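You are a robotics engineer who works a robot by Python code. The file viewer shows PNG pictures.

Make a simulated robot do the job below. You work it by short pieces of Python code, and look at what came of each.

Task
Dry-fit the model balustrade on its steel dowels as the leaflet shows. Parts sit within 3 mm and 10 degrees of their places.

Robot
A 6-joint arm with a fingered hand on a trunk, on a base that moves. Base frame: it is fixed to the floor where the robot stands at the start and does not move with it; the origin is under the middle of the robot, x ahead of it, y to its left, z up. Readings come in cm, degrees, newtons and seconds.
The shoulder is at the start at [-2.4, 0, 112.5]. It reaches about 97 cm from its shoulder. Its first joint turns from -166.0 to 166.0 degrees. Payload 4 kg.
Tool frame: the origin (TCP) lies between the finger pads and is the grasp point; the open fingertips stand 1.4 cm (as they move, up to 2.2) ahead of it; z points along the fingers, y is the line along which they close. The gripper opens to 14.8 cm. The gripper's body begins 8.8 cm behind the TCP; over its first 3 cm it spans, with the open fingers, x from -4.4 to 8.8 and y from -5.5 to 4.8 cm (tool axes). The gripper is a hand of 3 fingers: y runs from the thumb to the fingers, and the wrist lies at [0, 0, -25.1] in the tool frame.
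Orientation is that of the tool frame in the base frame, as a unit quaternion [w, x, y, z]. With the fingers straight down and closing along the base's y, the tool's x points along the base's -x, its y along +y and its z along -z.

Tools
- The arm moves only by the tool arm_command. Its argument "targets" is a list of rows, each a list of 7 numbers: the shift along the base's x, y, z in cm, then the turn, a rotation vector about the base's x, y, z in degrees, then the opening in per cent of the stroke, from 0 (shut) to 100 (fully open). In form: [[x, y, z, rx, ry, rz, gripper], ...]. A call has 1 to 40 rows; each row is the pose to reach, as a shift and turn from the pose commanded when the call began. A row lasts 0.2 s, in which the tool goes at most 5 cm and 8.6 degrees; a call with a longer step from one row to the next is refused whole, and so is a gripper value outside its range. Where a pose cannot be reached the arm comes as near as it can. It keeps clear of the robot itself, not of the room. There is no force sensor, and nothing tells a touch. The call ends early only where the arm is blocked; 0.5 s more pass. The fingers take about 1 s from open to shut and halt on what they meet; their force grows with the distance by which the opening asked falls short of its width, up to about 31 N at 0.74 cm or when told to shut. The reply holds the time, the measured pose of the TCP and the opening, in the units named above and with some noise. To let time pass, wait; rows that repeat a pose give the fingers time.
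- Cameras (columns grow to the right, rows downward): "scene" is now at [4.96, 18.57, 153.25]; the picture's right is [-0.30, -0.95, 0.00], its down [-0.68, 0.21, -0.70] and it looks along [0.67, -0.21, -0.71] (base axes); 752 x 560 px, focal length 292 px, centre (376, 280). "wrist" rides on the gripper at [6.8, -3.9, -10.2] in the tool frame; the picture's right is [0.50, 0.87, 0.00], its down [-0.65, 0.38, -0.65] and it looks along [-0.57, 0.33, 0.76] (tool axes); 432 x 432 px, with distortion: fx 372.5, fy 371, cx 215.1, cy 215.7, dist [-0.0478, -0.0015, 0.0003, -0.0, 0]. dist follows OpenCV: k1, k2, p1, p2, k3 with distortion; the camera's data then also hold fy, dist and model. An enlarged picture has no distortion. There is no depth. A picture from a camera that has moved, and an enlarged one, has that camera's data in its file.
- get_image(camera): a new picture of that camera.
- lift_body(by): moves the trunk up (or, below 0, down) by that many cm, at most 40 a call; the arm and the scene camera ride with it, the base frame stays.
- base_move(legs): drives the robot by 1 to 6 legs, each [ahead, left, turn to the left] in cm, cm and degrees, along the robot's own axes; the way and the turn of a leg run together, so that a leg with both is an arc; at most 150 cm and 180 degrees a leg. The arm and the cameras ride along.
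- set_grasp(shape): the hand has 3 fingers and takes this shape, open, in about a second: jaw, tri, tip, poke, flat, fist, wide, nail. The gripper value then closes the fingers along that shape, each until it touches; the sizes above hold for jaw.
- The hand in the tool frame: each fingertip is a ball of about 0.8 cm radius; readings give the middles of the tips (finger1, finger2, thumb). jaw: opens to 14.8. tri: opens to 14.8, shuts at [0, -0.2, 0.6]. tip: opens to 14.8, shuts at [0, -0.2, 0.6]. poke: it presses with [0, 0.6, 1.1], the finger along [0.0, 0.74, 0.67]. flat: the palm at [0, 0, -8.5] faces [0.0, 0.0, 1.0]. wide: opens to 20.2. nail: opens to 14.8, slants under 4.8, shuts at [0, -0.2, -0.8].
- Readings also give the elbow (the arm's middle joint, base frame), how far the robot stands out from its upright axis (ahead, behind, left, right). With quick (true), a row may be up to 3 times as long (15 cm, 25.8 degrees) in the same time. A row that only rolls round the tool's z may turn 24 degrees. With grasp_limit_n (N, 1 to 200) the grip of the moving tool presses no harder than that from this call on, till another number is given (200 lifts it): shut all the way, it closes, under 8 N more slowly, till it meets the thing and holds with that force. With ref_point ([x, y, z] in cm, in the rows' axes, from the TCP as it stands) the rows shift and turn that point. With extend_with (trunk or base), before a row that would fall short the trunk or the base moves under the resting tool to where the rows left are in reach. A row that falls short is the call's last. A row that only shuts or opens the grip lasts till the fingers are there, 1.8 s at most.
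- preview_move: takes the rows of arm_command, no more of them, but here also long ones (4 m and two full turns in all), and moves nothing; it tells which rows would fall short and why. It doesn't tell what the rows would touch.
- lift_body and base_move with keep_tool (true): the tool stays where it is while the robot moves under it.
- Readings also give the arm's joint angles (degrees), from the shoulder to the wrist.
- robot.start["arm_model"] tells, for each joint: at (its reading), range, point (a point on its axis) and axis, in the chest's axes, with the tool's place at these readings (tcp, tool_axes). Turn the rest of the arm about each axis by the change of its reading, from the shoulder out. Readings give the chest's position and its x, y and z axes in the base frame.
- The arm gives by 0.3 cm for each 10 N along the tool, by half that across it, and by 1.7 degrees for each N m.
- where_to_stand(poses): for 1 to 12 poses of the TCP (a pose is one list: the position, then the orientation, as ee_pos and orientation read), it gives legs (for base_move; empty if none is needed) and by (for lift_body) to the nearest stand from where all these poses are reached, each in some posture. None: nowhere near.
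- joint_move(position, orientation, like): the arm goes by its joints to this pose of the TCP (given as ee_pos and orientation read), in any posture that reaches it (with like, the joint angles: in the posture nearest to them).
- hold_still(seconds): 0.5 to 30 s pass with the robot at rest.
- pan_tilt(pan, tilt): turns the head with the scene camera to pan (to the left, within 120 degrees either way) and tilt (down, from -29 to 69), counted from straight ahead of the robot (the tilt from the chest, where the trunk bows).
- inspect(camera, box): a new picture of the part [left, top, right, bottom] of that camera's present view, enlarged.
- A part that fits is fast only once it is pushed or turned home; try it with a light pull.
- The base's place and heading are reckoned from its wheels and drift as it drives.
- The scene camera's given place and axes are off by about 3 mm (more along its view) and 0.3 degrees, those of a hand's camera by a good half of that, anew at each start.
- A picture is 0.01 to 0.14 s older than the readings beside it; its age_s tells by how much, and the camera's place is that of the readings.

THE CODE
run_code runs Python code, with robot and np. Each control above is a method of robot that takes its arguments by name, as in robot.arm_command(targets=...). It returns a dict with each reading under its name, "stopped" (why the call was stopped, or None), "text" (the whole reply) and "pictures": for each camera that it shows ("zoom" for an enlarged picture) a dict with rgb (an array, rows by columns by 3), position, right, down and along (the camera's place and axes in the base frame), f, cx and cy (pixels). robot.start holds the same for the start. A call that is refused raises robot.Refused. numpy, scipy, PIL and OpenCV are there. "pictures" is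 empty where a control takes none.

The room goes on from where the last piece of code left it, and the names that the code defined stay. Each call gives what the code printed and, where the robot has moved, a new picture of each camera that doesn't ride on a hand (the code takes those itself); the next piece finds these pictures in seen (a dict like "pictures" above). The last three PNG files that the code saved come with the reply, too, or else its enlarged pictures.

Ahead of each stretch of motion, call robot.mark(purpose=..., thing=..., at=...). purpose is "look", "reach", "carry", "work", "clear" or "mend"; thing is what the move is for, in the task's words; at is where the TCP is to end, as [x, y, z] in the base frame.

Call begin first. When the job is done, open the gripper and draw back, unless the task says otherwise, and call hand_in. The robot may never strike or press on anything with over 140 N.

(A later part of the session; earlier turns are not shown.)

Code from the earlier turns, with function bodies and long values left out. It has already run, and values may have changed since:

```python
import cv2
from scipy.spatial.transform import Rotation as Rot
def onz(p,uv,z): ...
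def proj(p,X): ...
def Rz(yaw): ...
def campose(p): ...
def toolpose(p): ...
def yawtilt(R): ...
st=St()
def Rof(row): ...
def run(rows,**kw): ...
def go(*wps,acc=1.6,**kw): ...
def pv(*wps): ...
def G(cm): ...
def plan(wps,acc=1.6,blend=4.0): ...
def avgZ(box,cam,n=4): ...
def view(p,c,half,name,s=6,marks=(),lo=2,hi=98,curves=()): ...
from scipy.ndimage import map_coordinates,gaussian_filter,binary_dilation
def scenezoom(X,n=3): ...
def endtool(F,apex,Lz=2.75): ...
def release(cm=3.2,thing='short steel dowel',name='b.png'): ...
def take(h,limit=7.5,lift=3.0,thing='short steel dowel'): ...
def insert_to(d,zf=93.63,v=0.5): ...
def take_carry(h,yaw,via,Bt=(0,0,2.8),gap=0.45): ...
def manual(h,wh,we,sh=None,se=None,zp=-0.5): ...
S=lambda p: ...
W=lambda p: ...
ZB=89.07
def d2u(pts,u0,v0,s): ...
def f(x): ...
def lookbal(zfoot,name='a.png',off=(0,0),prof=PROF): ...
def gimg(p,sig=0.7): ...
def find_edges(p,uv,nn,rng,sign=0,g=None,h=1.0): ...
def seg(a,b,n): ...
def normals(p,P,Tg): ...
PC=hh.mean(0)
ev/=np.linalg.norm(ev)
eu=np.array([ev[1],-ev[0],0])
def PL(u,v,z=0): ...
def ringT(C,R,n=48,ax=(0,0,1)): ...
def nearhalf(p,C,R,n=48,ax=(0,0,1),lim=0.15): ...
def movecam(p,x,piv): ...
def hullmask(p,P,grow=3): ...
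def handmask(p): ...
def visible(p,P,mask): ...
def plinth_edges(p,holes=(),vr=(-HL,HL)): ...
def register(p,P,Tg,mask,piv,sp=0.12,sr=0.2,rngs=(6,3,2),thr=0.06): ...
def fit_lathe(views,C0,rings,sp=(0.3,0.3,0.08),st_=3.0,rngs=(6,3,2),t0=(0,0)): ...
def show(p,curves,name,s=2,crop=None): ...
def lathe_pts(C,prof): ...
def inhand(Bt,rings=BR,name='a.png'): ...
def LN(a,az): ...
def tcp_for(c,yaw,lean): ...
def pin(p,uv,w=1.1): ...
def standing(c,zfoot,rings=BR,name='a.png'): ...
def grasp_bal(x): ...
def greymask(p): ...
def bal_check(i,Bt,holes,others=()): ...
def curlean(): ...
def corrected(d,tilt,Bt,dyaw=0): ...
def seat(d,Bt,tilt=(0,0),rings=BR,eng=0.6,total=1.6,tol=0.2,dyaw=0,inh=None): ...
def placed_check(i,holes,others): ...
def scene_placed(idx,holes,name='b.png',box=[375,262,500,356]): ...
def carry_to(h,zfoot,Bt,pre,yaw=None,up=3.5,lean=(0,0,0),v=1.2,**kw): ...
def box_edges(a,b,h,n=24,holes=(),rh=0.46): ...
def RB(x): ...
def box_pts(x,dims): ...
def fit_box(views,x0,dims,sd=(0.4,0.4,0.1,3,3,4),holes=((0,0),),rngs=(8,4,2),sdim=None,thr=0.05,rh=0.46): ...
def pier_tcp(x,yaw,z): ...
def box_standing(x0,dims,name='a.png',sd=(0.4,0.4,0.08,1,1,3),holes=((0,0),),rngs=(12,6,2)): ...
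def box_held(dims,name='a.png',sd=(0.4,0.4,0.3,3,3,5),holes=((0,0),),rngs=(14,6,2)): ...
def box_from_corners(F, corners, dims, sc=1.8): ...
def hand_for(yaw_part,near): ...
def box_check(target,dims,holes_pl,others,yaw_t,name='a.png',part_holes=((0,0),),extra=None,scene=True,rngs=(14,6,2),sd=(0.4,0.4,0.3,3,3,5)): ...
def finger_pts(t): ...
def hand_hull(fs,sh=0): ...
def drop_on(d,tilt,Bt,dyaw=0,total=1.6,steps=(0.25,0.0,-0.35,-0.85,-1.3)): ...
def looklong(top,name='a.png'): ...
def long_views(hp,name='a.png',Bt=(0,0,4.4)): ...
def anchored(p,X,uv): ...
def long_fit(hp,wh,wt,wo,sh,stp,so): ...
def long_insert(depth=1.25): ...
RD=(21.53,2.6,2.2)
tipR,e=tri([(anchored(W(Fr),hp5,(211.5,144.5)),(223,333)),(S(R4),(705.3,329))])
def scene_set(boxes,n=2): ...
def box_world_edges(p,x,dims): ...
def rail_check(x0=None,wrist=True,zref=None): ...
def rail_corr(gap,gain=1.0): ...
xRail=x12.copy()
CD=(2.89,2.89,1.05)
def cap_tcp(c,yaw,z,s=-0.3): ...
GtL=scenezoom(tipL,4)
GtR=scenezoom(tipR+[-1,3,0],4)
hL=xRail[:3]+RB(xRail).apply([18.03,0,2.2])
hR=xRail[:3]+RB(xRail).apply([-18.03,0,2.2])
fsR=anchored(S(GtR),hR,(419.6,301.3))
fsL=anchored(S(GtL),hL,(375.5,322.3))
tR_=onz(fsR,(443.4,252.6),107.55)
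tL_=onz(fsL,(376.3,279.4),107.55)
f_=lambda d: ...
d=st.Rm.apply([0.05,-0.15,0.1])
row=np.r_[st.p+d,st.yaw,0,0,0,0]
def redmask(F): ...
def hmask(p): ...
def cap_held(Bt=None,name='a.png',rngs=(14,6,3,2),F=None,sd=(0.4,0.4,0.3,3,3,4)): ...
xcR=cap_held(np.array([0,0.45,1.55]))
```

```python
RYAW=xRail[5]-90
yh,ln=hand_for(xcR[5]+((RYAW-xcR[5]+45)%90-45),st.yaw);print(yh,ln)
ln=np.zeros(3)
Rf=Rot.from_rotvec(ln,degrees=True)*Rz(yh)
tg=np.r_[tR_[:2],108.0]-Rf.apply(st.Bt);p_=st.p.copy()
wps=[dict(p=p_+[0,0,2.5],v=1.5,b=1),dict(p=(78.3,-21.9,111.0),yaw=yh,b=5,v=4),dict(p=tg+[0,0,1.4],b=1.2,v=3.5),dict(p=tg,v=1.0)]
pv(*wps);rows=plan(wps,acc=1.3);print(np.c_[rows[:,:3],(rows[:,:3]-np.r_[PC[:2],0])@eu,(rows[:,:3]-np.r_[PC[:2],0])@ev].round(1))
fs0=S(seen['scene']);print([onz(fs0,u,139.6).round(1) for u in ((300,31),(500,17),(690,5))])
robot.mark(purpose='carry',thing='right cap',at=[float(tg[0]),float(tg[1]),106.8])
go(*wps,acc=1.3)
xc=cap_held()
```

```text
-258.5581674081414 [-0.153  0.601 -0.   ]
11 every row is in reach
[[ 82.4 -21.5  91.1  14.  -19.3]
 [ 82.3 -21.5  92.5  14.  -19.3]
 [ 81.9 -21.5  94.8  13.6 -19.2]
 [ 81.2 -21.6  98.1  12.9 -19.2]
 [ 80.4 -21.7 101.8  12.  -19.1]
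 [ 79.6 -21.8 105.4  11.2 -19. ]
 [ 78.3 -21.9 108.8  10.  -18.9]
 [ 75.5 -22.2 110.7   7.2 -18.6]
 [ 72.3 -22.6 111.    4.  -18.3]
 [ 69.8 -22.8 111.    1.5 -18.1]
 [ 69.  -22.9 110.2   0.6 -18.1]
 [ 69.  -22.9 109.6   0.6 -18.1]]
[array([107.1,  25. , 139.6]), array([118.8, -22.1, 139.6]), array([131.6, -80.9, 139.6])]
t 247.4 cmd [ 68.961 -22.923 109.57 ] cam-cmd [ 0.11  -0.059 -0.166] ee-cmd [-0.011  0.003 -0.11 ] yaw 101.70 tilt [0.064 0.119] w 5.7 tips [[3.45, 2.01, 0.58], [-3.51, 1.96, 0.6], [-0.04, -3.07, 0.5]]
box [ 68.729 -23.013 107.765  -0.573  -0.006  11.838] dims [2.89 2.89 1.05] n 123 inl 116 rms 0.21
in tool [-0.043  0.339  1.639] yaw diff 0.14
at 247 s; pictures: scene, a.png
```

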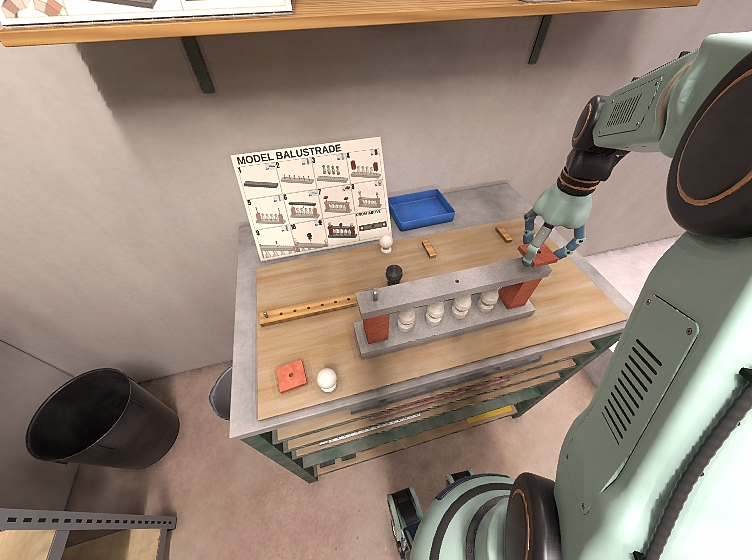

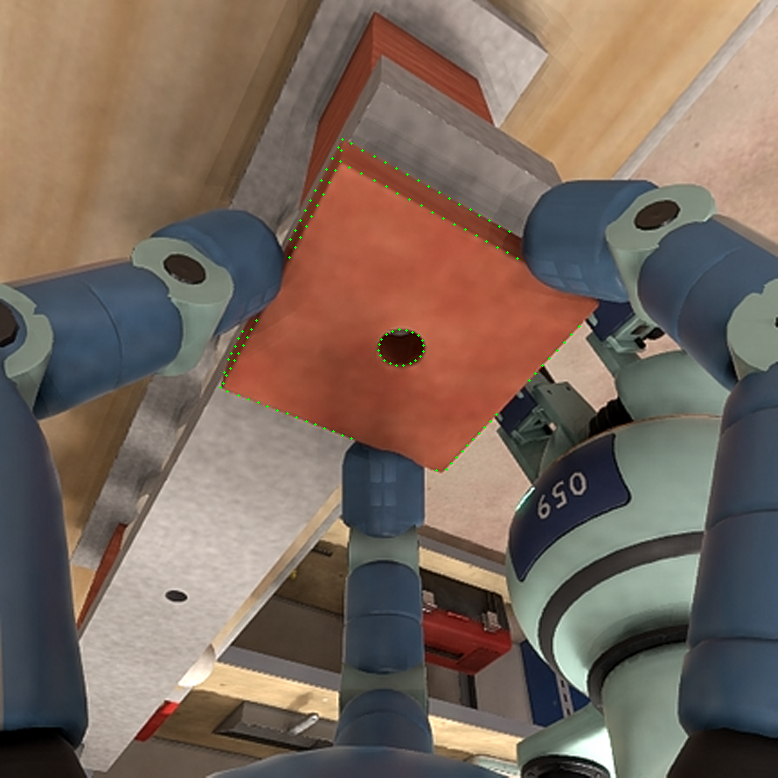

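```python
RDm=np.array(RD)
def rail_edges(p,mid=True):
    L,Tg,N1,N2=box_edges(*RD,holes=((0,0),) if mid else (),rh=0.48,n=30);R=RB(xRail);P=R.apply(L)+xRail[:3];V_=p['position']-P;V_/=np.linalg.norm(V_,axis=1)[:,None]
    ok=((R.apply(N1)*V_).sum(1)>0.06)|((R.apply(N2)*V_).sum(1)>0.06);return P[ok],R.apply(Tg[ok])
def cap_check(tip,others=(),scene=True):
    x=cap_held(name=None,rngs=(6,3,2));F=st.Fw;fw=W(F);mk=hmask(F)
    m2=mk|hullmask(fw,box_pts(x,CD),5)
    for o in others: m2|=hullmask(fw,o,5)
    P,Tg=rail_edges(fw);fw2,c1=register(fw,P,Tg,m2,x[:3],sp=0.15,sr=0.15,rngs=(8,4,2))
    Rd=Rot.from_matrix(campose(fw2)[1]@campose(fw)[1].T)
    xw=x.copy();xw[:3]=Rd.apply(x[:3]-fw['position'])+fw2['position']
    xw,c2=fit_box([(fw2,mk)],xw,CD,sd=(0.3,0.3,0.2,2,2,2),rngs=(3,2),rh=0.47);print('WRIST tip - foot',tip-xw[:3])
    show(F,[c1,c2[0]],'a.png',s=1.8);x=xw
    if scene:
        Gs=scenezoom(tip+[0,0,-1]);fs=S(Gs);sh=fw2['position']-fw['position'];ms=greymask(Gs)|hand_hull(fs,sh)
        m3=ms|hullmask(fs,box_pts(x,CD),8)
        for o in others: m3|=hullmask(fs,o,5)
        P,Tg=rail_edges(fs);fs2,c3=register(fs,P,Tg,m3,x[:3],sp=0.08,sr=0.03,rngs=(4,2))
        x,c2=fit_box([(fw2,mk),(fs2,ms)],x,CD,sd=(0.3,0.3,0.2,2,2,2),rngs=(4,2),rh=0.47)
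        u=proj(fs2,x[:3]).astype(int);show(Gs,[c3,c2[1]],'b.png',s=2.4,crop=(max(0,u[0]-200),max(0,u[1]-150),u[0]+160,u[1]+180))
    st.d=tip-x[:3];st.x=x;st.dyaw=(RYAW-x[5]+45)%90-45;print('JOINT tip - foot',st.d,'tilt',x[3:5],'dyaw',st.dyaw);return st.d
cap_check(tR_)
```

```text
box [ 68.728 -23.011 107.763  -0.595  -0.059  11.835] dims [2.89 2.89 1.05] n 124 inl 118 rms 0.22
in tool [-0.044  0.339  1.641] yaw diff 0.14
reg [-0.062 -0.086  0.092  0.067 -0.008 -0.039] n 299 inl 280 rms 0.24
box [ 68.666 -23.098 107.855  -0.627  -0.109  11.782] dims [2.89 2.89 1.05] n 123 inl 118 rms 0.21
WRIST tip - foot [-0.028  0.136 -0.305]
reg [-0.004 -0.002  0.003  0.001  0.16  -0.004] n 162 inl 162 rms 0.14
box [ 68.657 -23.087 107.838  -0.368  -0.173  11.807] dims [2.89 2.89 1.05] n 210 inl 197 rms 0.24
JOINT tip - foot [-0.019  0.124 -0.288] tilt [-0.368 -0.173] dyaw -0.5088696121367846
at 247 s; pictures: a.png, b.png
```

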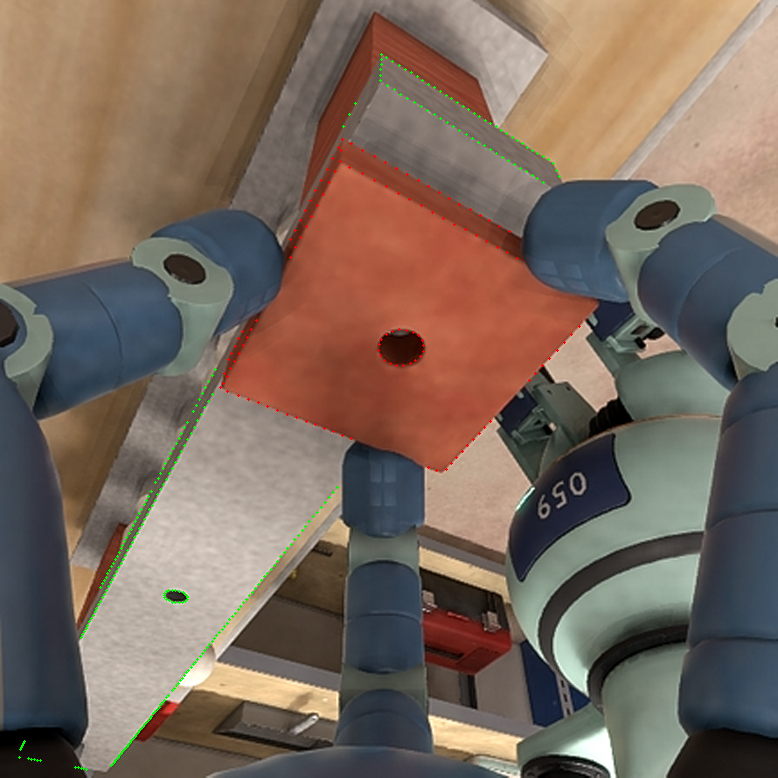

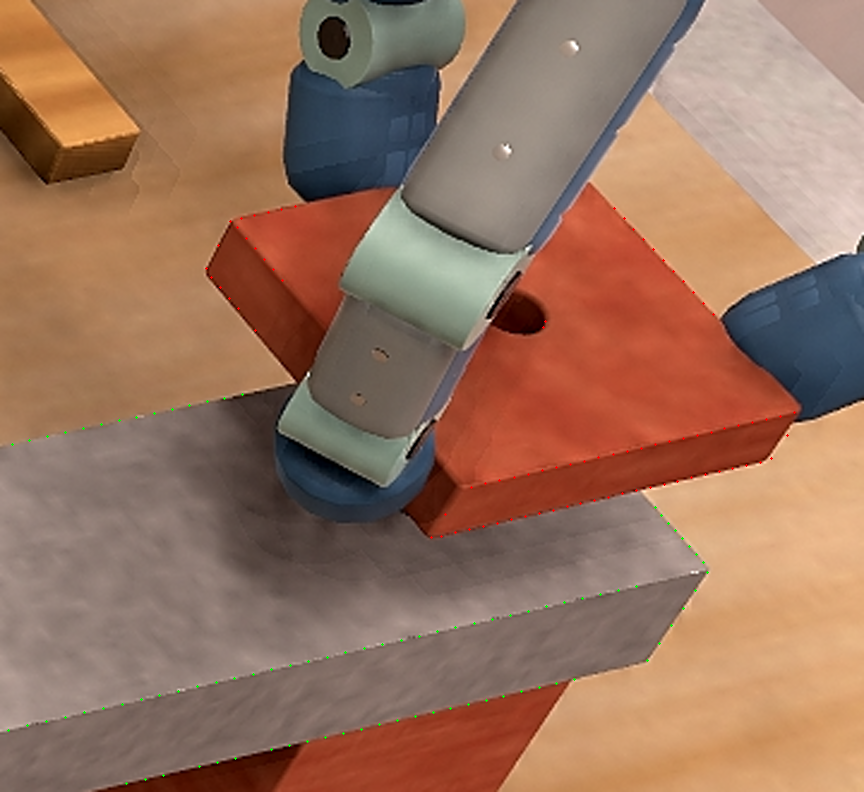

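```python
def lower(d,depth,tilt=(0,0),dyaw=0,v=0.5,gap=0.15):
    c=corrected([d[0],d[1],0],tilt,st.Bt,dyaw);at=lambda dz,**k:dict(c,p=c['p']+[0,0,dz],**k)
    return go(at(min(0,d[2]+gap),v=v,b=0.05),at(d[2]-depth,v=v))
lower(st.d+[-0.02,0,0],0.7,dyaw=-0.5)
x=cap_held(rngs=(8,4,2))
```

```text
t 248.5 cmd [ 68.922 -22.802 108.582] cam-cmd [ 0.196  0.059 -0.095] ee-cmd [ 0.068  0.062 -0.142] yaw 101.19 tilt [0.144 0.155] w 5.7 tips [[3.45, 2.01, 0.58], [-3.51, 1.96, 0.6], [-0.04, -3.07, 0.5]]
box [ 68.755 -22.78  106.864  -0.412   0.242  11.051] dims [2.89 2.89 1.05] n 127 inl 118 rms 0.29
in tool [-0.037  0.359  1.625] yaw diff -0.14
at 248 s; pictures: scene, a.png
```

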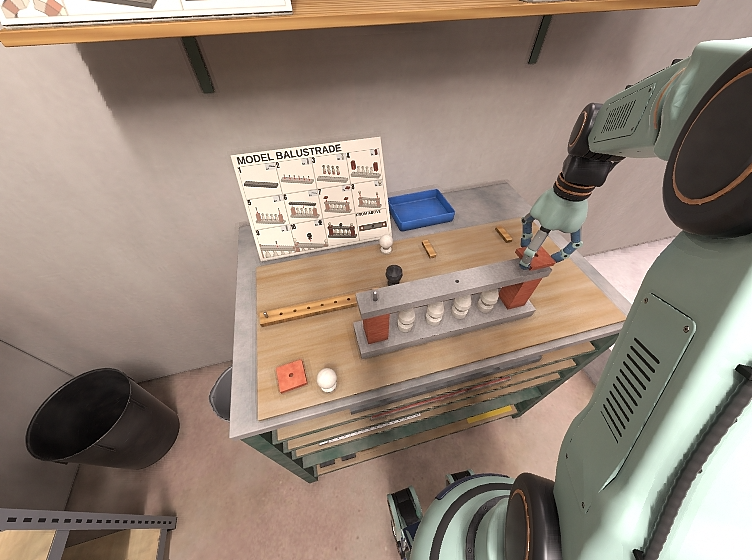

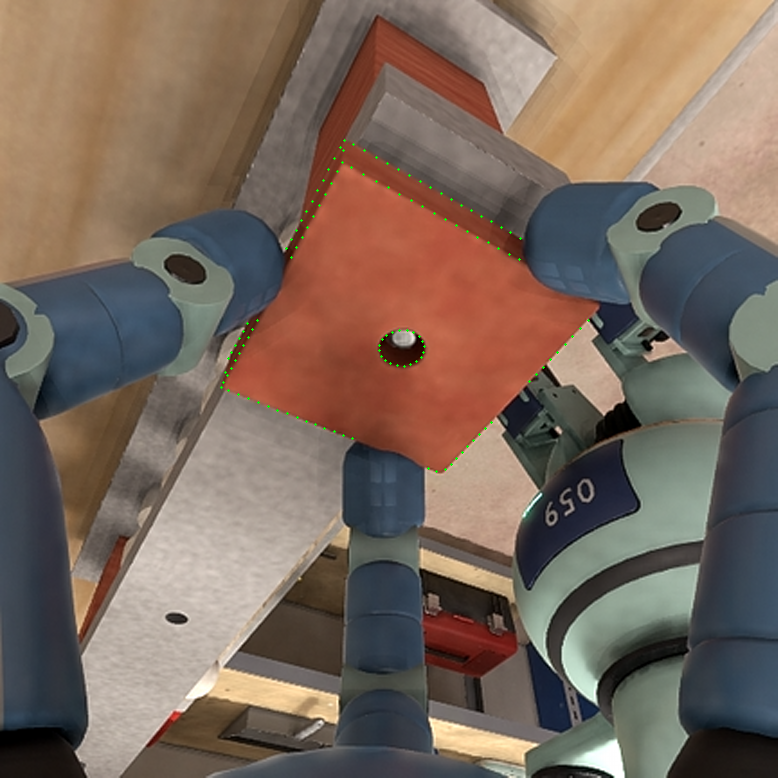

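```python
go(dict(p=st.p+[-0.13,-0.07,-1.66],v=0.7,lean=curlean()))
release(8.4,'right cap')
cap_check(hR)
```

```text
t 249.6 cmd [ 68.792 -22.872 106.922] cam-cmd [ 0.158 -0.117 -0.074] ee-cmd [ 0.138  0.062 -0.152] yaw 101.24 tilt [0.045 0.051] w 5.71 tips [[3.36, 2.03, 0.48], [-3.51, 1.96, 0.6], [0.01, -2.95, 0.46]]
t 251.1 cmd [ 68.792 -22.872 106.922] cam-cmd [ 0.145 -0.094 -0.03 ] ee-cmd [ 0.128  0.082 -0.112] yaw 101.25 tilt [0.057 0.028] w 8.51 tips [[4.4, 2.59, 0.62], [-4.52, 2.62, 0.56], [0.02, -5.0, 0.5]]
box [ 68.561 -23.028 105.244  -0.182  -0.039  11.169] dims [2.89 2.89 1.05] n 162 inl 152 rms 0.29
in tool [-0.013  0.38   1.649] yaw diff -0.08
reg [-0.113 -0.004 -0.059  0.08  -0.201 -0.06 ] n 259 inl 240 rms 0.28
box [ 68.446 -23.031 105.184  -0.382  -0.13   11.091] dims [2.89 2.89 1.05] n 162 inl 152 rms 0.29
WRIST tip - foot [ 0.031  0.023 -0.054]
reg [-0.008 -0.013 -0.     0.006  0.014 -0.014] n 130 inl 130 rms 0.21
box [ 68.46  -23.056 105.222  -0.421   0.263  11.129] dims [2.89 2.89 1.05] n 254 inl 242 rms 0.32
JOINT tip - foot [ 0.017  0.048 -0.092] tilt [-0.421  0.263] dyaw 0.16881222300922616
at 251 s; pictures: scene, a.png, b.png
```

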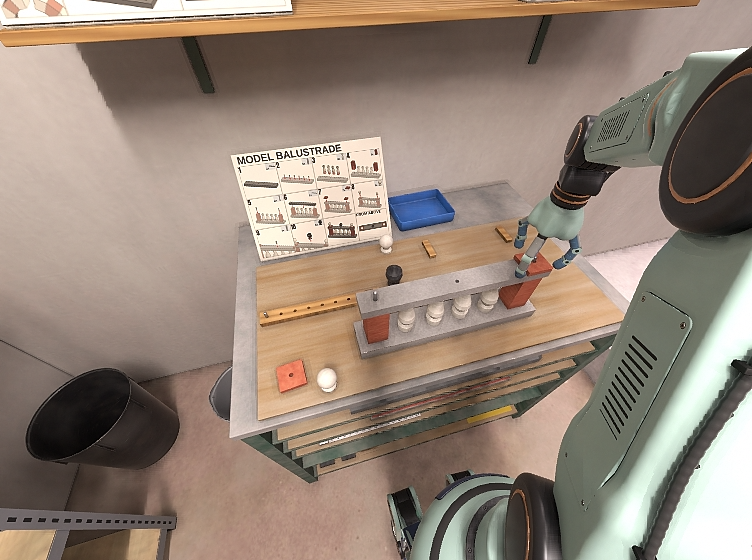

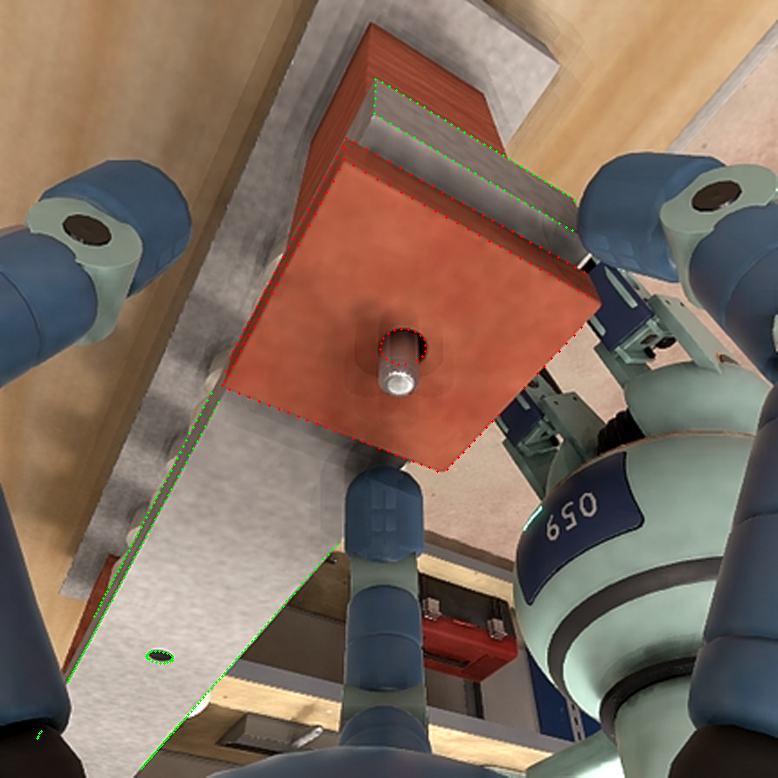

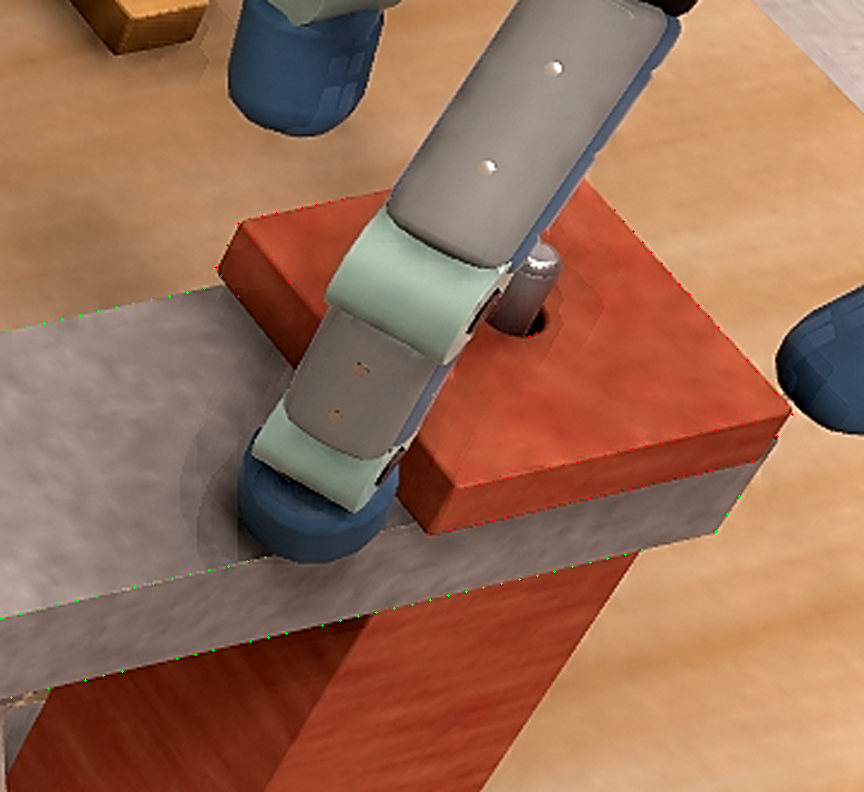

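```python
xCapR=st.x.copy();FwR=st.Fw
fw=W(FwR);mk=hmask(FwR);P,Tg=rail_edges(fw);fw2,_=register(fw,P,Tg,mk|hullmask(fw,box_pts(xCapR,CD),8),xCapR[:3],sp=0.15,sr=0.15,rngs=(8,4,2))
tRw=onz(fw2,(399/1.8-0.5,384/1.8-0.5),107.55);print('right tip from wrist',tRw)
xcL=np.array([53.174,31.564,ZB,0,0,17.1]);YC=-72.9
tg=cap_tcp(xcL,YC,90.55,s=-0.15);p_=st.p.copy()
wps=[dict(p=p_+[0,0,4.0],v=2.5,b=1.2),dict(p=(55.0,25.5,110.9),yaw=-100,b=6),dict(p=tg+[0,0,8],yaw=YC,b=3),dict(p=tg,v=1.6)]
pv(*wps);rows=plan(wps);print(np.c_[rows[:,:4],(rows[:,:3]-np.r_[PC[:2],0])@eu,(rows[:,:3]-np.r_[PC[:2],0])@ev].round(1))
```

```text
reg [-0.113 -0.003 -0.059  0.08  -0.199 -0.06 ] n 259 inl 240 rms 0.28
right tip from wrist [ 68.605 -23.053 107.55 ]
31 would fall short: row 26 (row 26: joint 6 at its end (1 is at the shoulder); short by 2.4 cm and 225.0 degrees; another posture of the arm reaches the last pose; with extend_with the robot looks for a place from which the rows are in reach)
[[  68.8  -22.9  107.7 -259.1    0.5  -18. ]
 [  68.8  -22.9  110.  -259.     0.5  -18. ]
 [  68.3  -21.1  110.9 -253.3    0.3  -16.2]
 [  67.6  -18.8  110.9 -245.6    0.1  -13.7]
 [  66.9  -16.4  110.9 -237.7   -0.1  -11.2]
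 [  66.3  -14.   110.9 -229.8   -0.3   -8.8]
 [  65.6  -11.6  110.9 -222.    -0.5   -6.3]
 [  64.9   -9.2  110.9 -214.1   -0.7   -3.8]
 [  64.2   -6.8  110.9 -206.2   -0.9   -1.3]
 [  63.5   -4.4  110.9 -198.4   -1.1    1.2]
 [  62.8   -2.   110.9 -190.5   -1.3    3.6]
 [  62.2    0.4  110.9 -182.6   -1.5    6.1]
 [  61.5    2.8  110.9 -174.7   -1.7    8.6]
 [  60.8    5.2  110.9 -166.9   -1.9   11.1]
 [  60.1    7.6  110.9 -159.    -2.1   13.6]
 [  59.4   10.   110.9 -151.1   -2.3   16. ]
 [  58.8   12.3  110.9 -143.3   -2.5   18.5]
 [  58.1   14.7  110.9 -135.4   -2.7   21. ]
 [  57.4   17.1  110.9 -127.5   -2.9   23.5]
 [  56.7   19.5  110.9 -119.6   -3.2   26. ]
 [  56.    21.9  110.7 -111.8   -3.4   28.4]
 [  55.4   24.1  109.9 -103.9   -3.5   30.7]
 [  54.8   26.3  108.3  -96.    -3.7   32.9]
 [  54.3   28.2  105.5  -88.1   -3.9   34.9]
 [  53.8   29.9  101.9  -80.3   -4.    36.8]
 [  53.4   31.3   98.5  -74.4   -4.1   38.1]
 [  53.3   31.6   96.1  -73.    -4.1   38.5]
 [  53.3   31.6   94.5  -72.9   -4.1   38.5]
 [  53.3   31.6   92.9  -72.9   -4.1   38.5]
 [  53.3   31.6   91.4  -72.9   -4.1   38.5]
 [  53.3   31.6   90.6  -72.9   -4.1   38.5]]
at 251 s; pictures: scene
```

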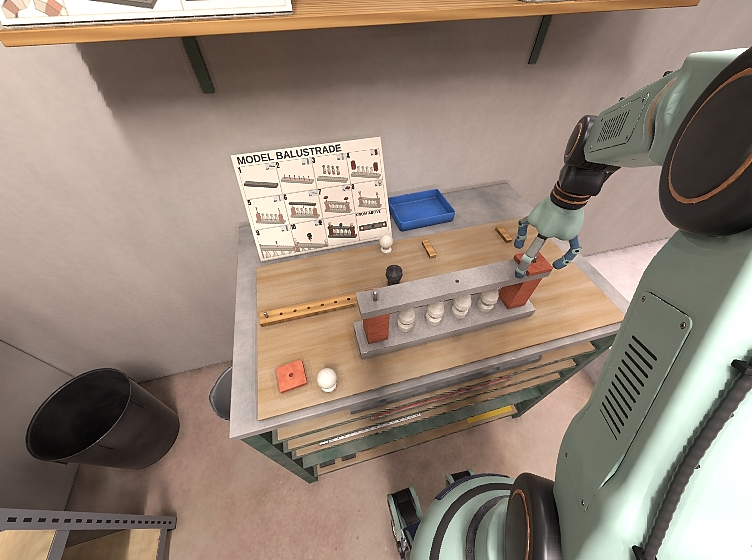

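```python
def rel(rows):
    out=[];prev=np.zeros(3)
    for r_ in rows:
        rv=(Rof(r_)*st.R.inv()).as_rotvec(degrees=True);n=np.linalg.norm(rv)
        if n>1e-6:
            alt=rv*(1-360/n)
            if np.linalg.norm(alt-prev)<np.linalg.norm(rv-prev): rv=alt
        prev=rv;out.append([float(x) for x in np.r_[r_[:3]-st.p,rv,np.clip(r_[4],0,100)]])
    return out
def pvok(*wps,acc=1.6):
    rows=plan(wps,acc=acc);t=robot.preview_move(targets=rel(rows[:40]))['text'].split('\n')[0];print(len(rows),t);return t.startswith('every row')
assert pvok(*wps)
robot.mark(purpose='reach',thing='left cap',at=[float(v) for v in tg])
go(*wps)
xcL=box_standing(xcL,CD,sd=(0.4,0.4,0.1,0.5,0.5,3),rngs=(12,6,2))
```

```text
31 every row is in reach
t 257.6 cmd [53.317 31.608 90.55 ] cam-cmd [-0.017  0.157  0.116] ee-cmd [ 0.023 -0.038  0.08 ] yaw -73.09 tilt [-0.26  -0.109] w 8.39 tips [[4.4, 2.59, 0.62], [-4.3, 2.55, 0.61], [0.02, -5.0, 0.5]]
box [52.92  31.618 89.12  -0.422 -0.537 17.245] dims [2.89 2.89 1.05] n 146 inl 138 rms 0.29
in tool [-0.031 -0.423  1.547] yaw diff 0.14
at 258 s; pictures: scene, a.png
```

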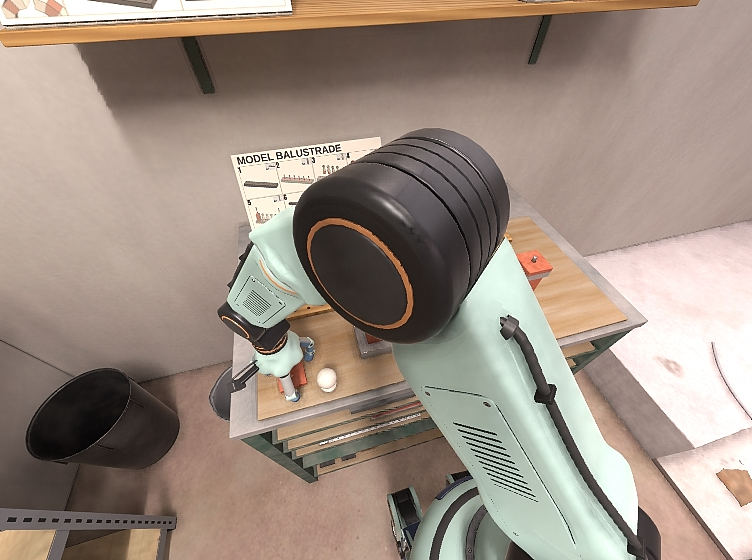

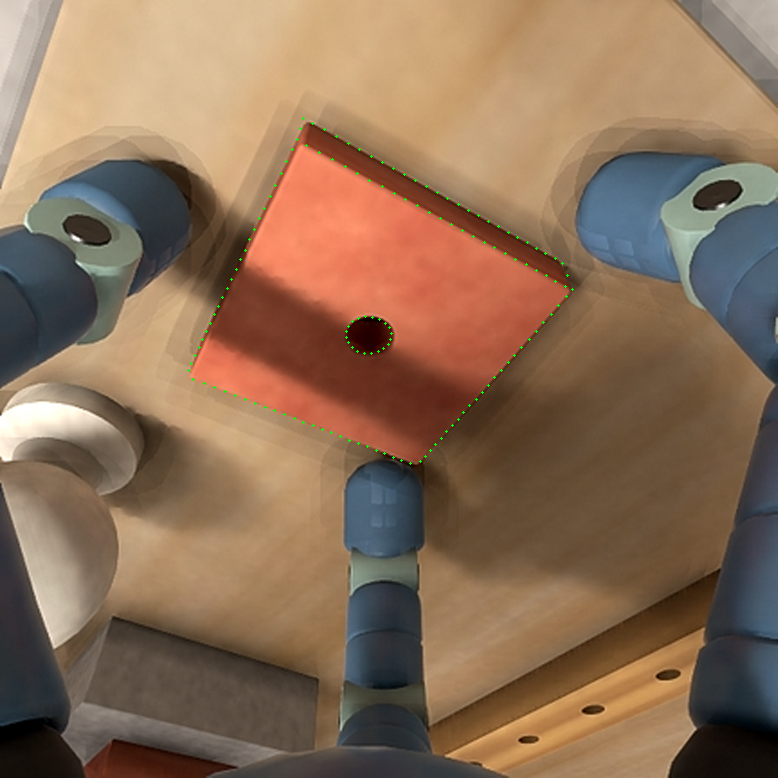

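```python
d=st.Rm.apply([-0.03,-0.2,0.05])
row=np.r_[st.p+d,st.yaw,0,0,0,0]
r=run(np.array([row]*6),grasp_limit_n=7.5)
xcL=cap_held(np.array([0,0.35,1.55]),name='c.png')
assert 5.3<r['width']<6.2 and np.hypot(*xcL[3:5])<2 and abs(st.Bt[1]-0.35)<0.4
yh=st.yaw+((RYAW-xcL[5]+45)%90-45);print(yh)
tg=np.r_[tL_[:2],108.05]-Rz(yh).apply(st.Bt);p_=st.p.copy()
wps=[dict(p=p_+[0,0,2.5],v=1.5,b=1),dict(p=(55.0,26.5,111.0),yaw=yh,b=5,v=4),dict(p=tg+[0,0,1.4],b=1.2,v=3.5),dict(p=tg,v=1.0)]
assert pvok(*wps,acc=1.3)
robot.mark(purpose='carry',thing='left cap',at=[float(tg[0]),float(tg[1]),106.9])
go(*wps,acc=1.3)
cap_check(tL_,scene=False)
```

```text
t 262.9 cmd [53.135 31.521 90.499] cam-cmd [ 0.12  -0.004  0.048] ee-cmd [ 0.115 -0.041  0.131] yaw -73.19 tilt [-0.277 -0.006] w 6.08 tips [[3.48, 1.95, 0.58], [-3.62, 1.98, 0.52], [-0.04, -3.18, 0.39]]
box [53.662 31.571 88.988 -0.217 -0.047 17.026] dims [2.89 2.89 1.05] n 132 inl 121 rms 0.19
in tool [-0.065  0.405  1.554] yaw diff 0.22
-78.62830726677981
13 every row is in reach
t 267.4 cmd [ 60.966  12.3   109.604] cam-cmd [ 0.12   0.08  -0.312] ee-cmd [ 0.094 -0.05  -0.234] yaw -78.73 tilt [ 0.098 -0.098] w 5.62 tips [[3.46, 2.03, 0.51], [-3.47, 2.09, 0.45], [-0.02, -2.92, 0.47]]
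box [ 61.608  12.431 107.685   0.273  -0.373  11.559] dims [2.89 2.89 1.05] n 132 inl 117 rms 0.24
in tool [-0.055  0.524  1.605] yaw diff 0.29
reg [ 0.245 -0.051  0.033 -0.27   0.121 -0.06 ] n 308 inl 246 rms 0.27
box [ 61.853  12.379 107.719   0.46   -0.087  11.458] dims [2.89 2.89 1.05] n 132 inl 119 rms 0.24
WRIST tip - foot [-0.477 -0.063 -0.169]
JOINT tip - foot [-0.477 -0.063 -0.169] tilt [ 0.46  -0.087] dyaw -0.15978985823159064
at 267 s; pictures: scene, c.png, a.png
```

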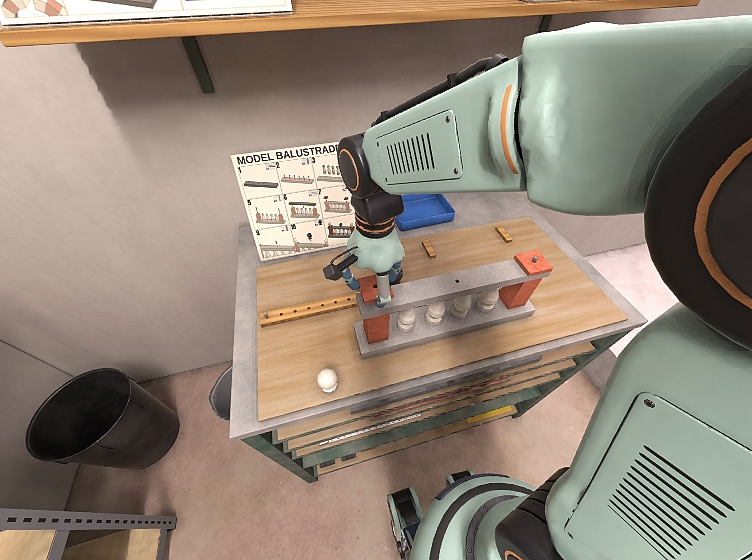

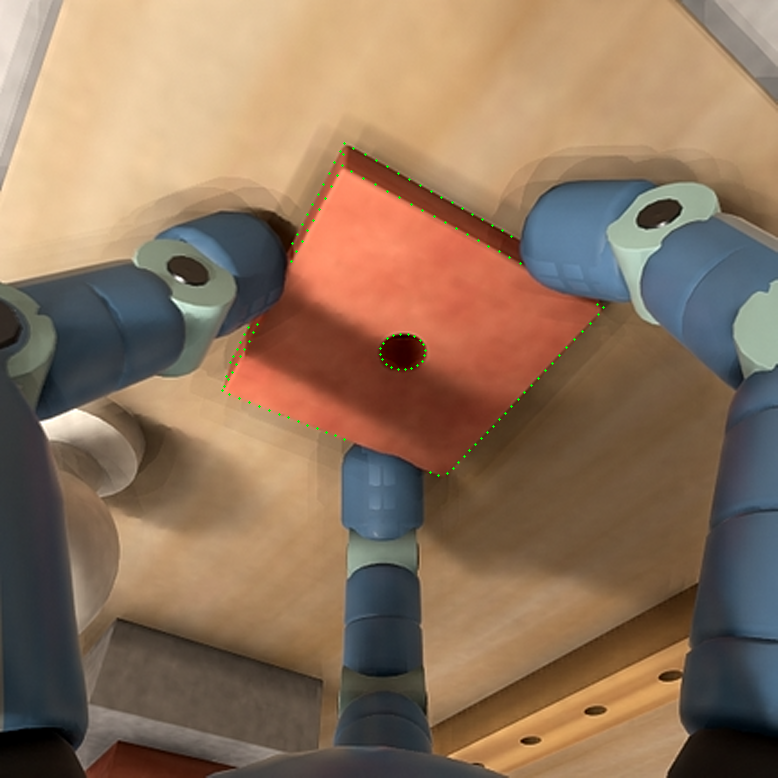

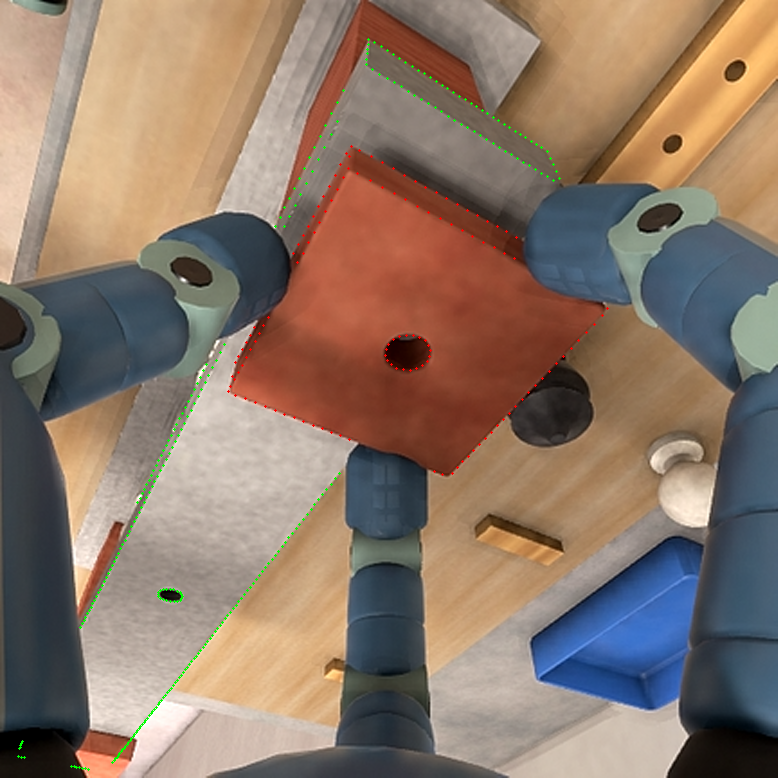

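```python
cap_check(tL_,others=[box_pts(xCapR,CD)],scene=True)
```

```text
box [ 61.607  12.433 107.688   0.359  -0.406  11.538] dims [2.89 2.89 1.05] n 132 inl 119 rms 0.24
in tool [-0.053  0.524  1.602] yaw diff 0.27
reg [ 0.234 -0.055  0.068 -0.078  0.066 -0.023] n 278 inl 235 rms 0.26
box [ 61.843  12.376 107.754   0.408  -0.319  11.515] dims [2.89 2.89 1.05] n 132 inl 119 rms 0.23
WRIST tip - foot [-0.467 -0.06  -0.204]
reg [ 0.005  0.022  0.022  0.006  0.01  -0.062] n 197 inl 196 rms 0.20
box [ 61.848  12.374 107.753   0.352  -0.358  11.512] dims [2.89 2.89 1.05] n 191 inl 176 rms 0.27
JOINT tip - foot [-0.472 -0.058 -0.203] tilt [ 0.352 -0.358] dyaw -0.21427421305160266
at 267 s; pictures: a.png, b.png
```

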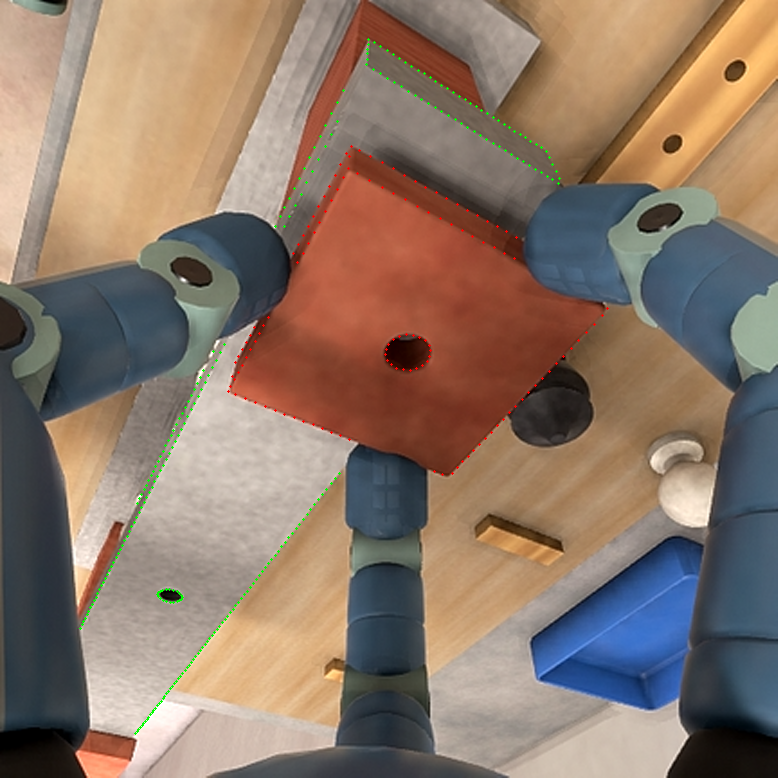

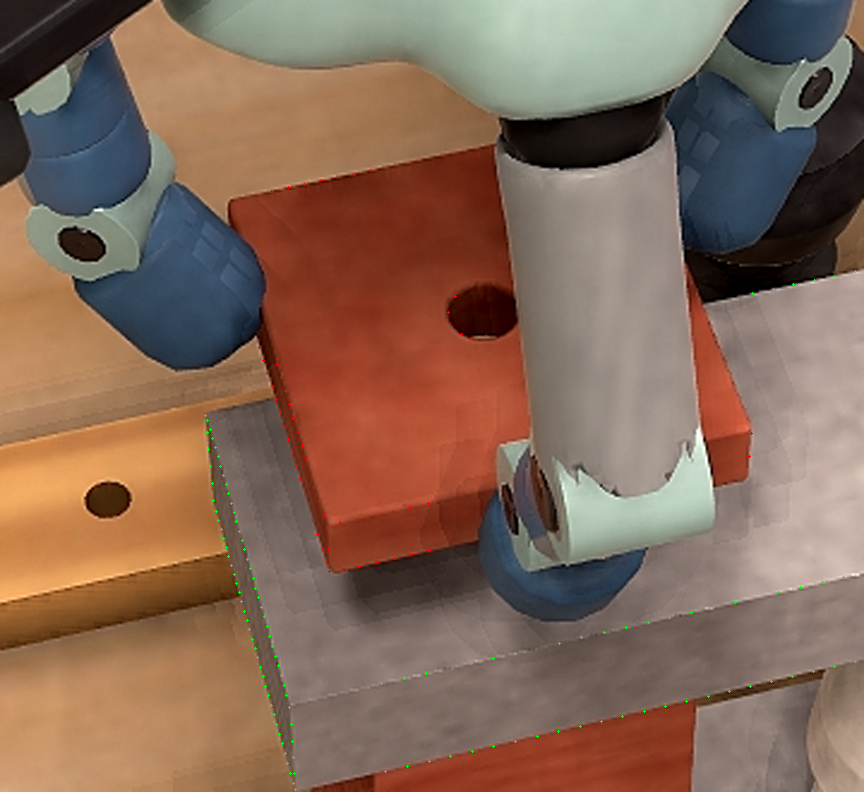

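```python
def lower2(d,depth,tilt=(0,0),dyaw=0,steps=None,over=1.0):
    c=corrected([d[0]*over,d[1]*over,0],tilt,st.Bt,dyaw)
    dz=[min(0,d[2]+0.3),min(0,d[2]+0.15)]+list(np.linspace(d[2]-0.15,d[2]-depth,max(2,int(np.ceil((depth-0.15)/0.45))+1)))
    return run(np.array([np.r_[c['p']+[0,0,z],c['yaw'],st.g,c['lean']] for z in dz]))
lower2(st.d,0.65)
x=cap_held(rngs=(8,4,2))
```

```text
t 268.9 cmd [ 60.494  12.241 108.75 ] cam-cmd [ 0.152 -0.037 -0.164] ee-cmd [ 0.026  0.009 -0.07 ] yaw -78.82 tilt [0.161 0.004] w 5.62 tips [[3.37, 2.1, 0.6], [-3.51, 2.11, 0.57], [-0.02, -2.92, 0.47]]
box [ 61.077  12.316 107.093  -0.099  -1.25   12.211] dims [2.89 2.89 1.05] n 130 inl 102 rms 0.29
in tool [0.025 0.448 1.492] yaw diff 1.03
at 269 s; pictures: scene, a.png
```

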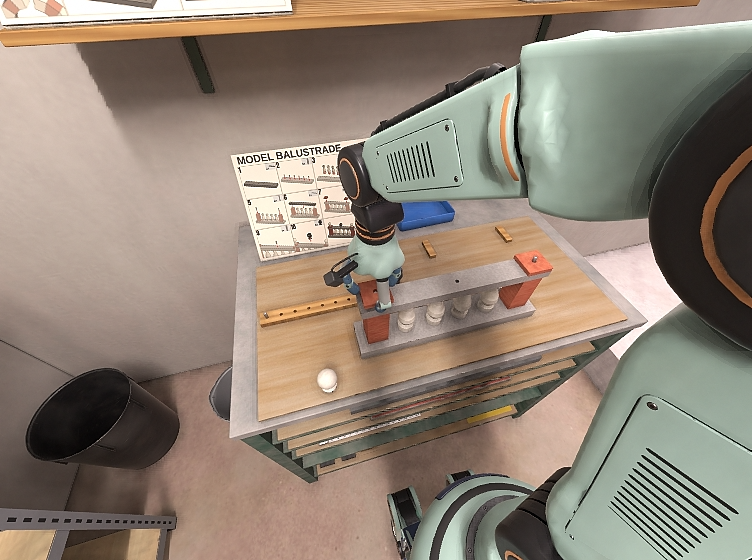

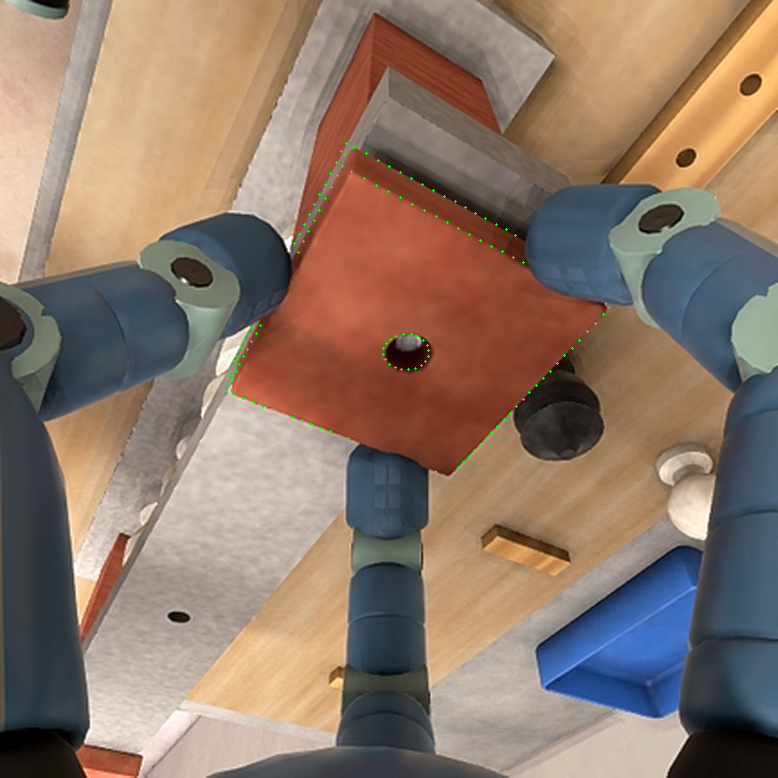

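```python
st.Bt=np.array([-0.053,0.524,1.602]);st.Rt=st.Rm.inv()*RB(np.r_[0,0,0,0,0,11.4])
go(dict(p=st.p+[0.03,0.03,-1.76],v=0.7,lean=curlean()))
release(8.0,'left cap')
cap_check(hL,others=[box_pts(xCapR,CD)])
```

```text
t 269.9 cmd [ 60.524  12.271 106.99 ] cam-cmd [ 0.114  0.057 -0.123] ee-cmd [ 0.056 -0.101 -0.09 ] yaw -78.67 tilt [ 0.011 -0.117] w 5.61 tips [[3.37, 2.1, 0.6], [-3.51, 2.11, 0.57], [-0.02, -2.92, 0.47]]
t 271.2 cmd [ 60.524  12.271 106.99 ] cam-cmd [ 0.101  0.068 -0.149] ee-cmd [ 0.046 -0.091 -0.12 ] yaw -78.67 tilt [ 0.027 -0.064] w 8.48 tips [[4.13, 2.41, 0.62], [-4.89, 2.9, 0.62], [-0.01, -4.87, 0.61]]
box [ 61.194  12.379 105.227  -0.199  -0.278  11.413] dims [2.89 2.89 1.05] n 172 inl 146 rms 0.27
in tool [-0.075  0.565  1.614] yaw diff 0.08
reg [ 0.09   0.014  0.067  0.046  0.04  -0.068] n 271 inl 253 rms 0.28
box [ 61.285  12.391 105.292  -0.173  -0.288  11.348] dims [2.89 2.89 1.05] n 172 inl 147 rms 0.28
WRIST tip - foot [ 0.127 -0.038 -0.162]
reg [ 0.     0.011  0.012  0.007  0.007 -0.012] n 152 inl 152 rms 0.19
box [ 61.292  12.377 105.263  -0.586  -0.112  11.455] dims [2.89 2.89 1.05] n 241 inl 206 rms 0.32
JOINT tip - foot [ 0.121 -0.024 -0.133] tilt [-0.586 -0.112] dyaw -0.15701890041039945
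at 271 s; pictures: scene, a.png, b.png
```

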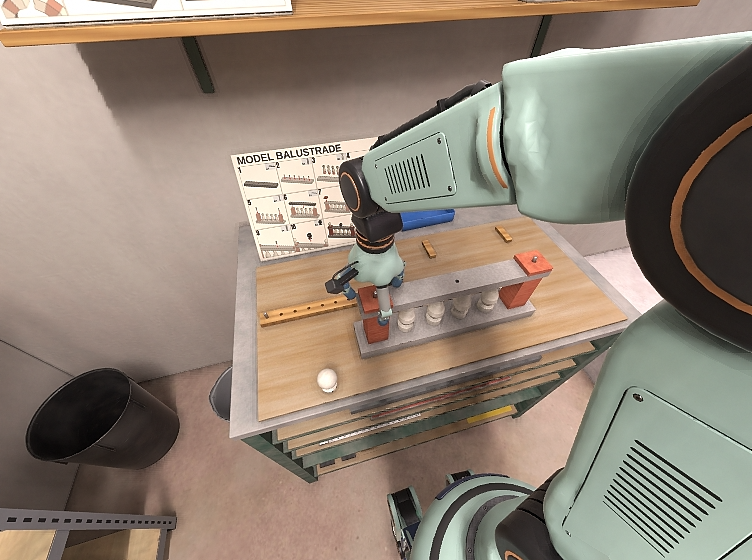

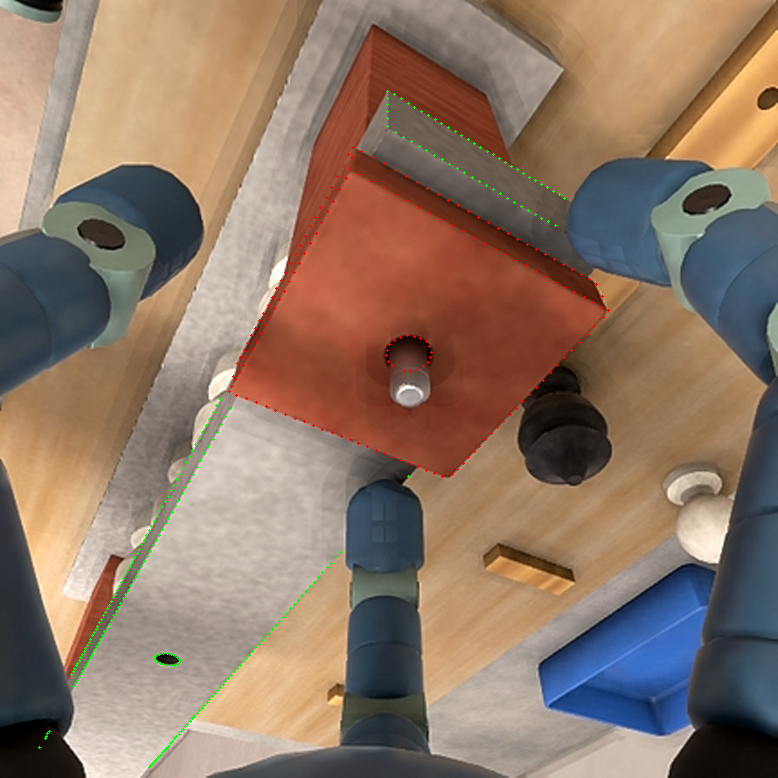

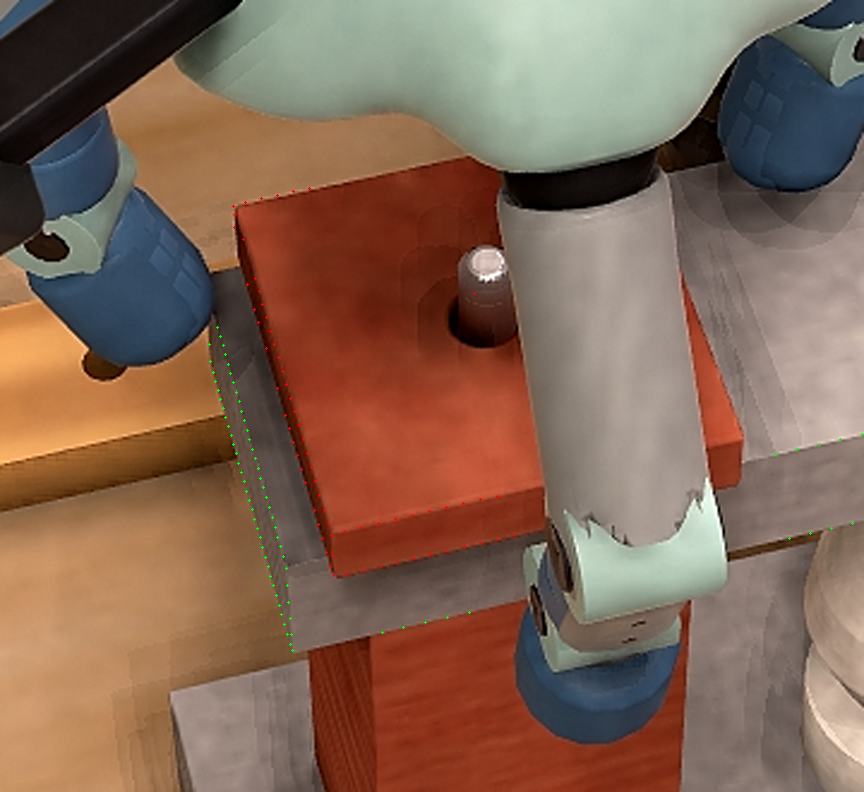

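```python
xCapL=st.x.copy();FwL=st.Fw
fw=W(FwL);mk=hmask(FwL);P,Tg=rail_edges(fw);fw2,_=register(fw,P,Tg,mk|hullmask(fw,box_pts(xCapL,CD),8)|hullmask(fw,box_pts(xCapR,CD),8),xCapL[:3],sp=0.15,sr=0.15,rngs=(8,4,2))
tLw=onz(fw2,(409.5/1.8-0.5,394/1.8-0.5),107.55);print('left tip from wrist',tLw)
FwL2=fw2
GbL=scenezoom(np.array([50.6,23.2,92.]),4);fs=S(GbL);view(GbL,proj(fs,[50.6,23.2,92.]),110,'a.png',s=4,lo=0.2,hi=99.9)
GcR=scenezoom(tipR,4);fs=S(GcR);view(GcR,proj(fs,tipR-[0,0,1.5]),140,'b.png',s=3,lo=0.2,hi=99.9)
Fz=avgZ([270,190,410,330],'wrist',3);view(Fz,(216,216),216,'c.png',s=2,lo=0.2,hi=99.8)
```

```text
reg [ 0.09   0.014  0.068  0.046  0.039 -0.068] n 270 inl 252 rms 0.28
left tip from wrist [ 61.301  12.327 107.55 ]
at 271 s; pictures: a.png, b.png, c.png
```

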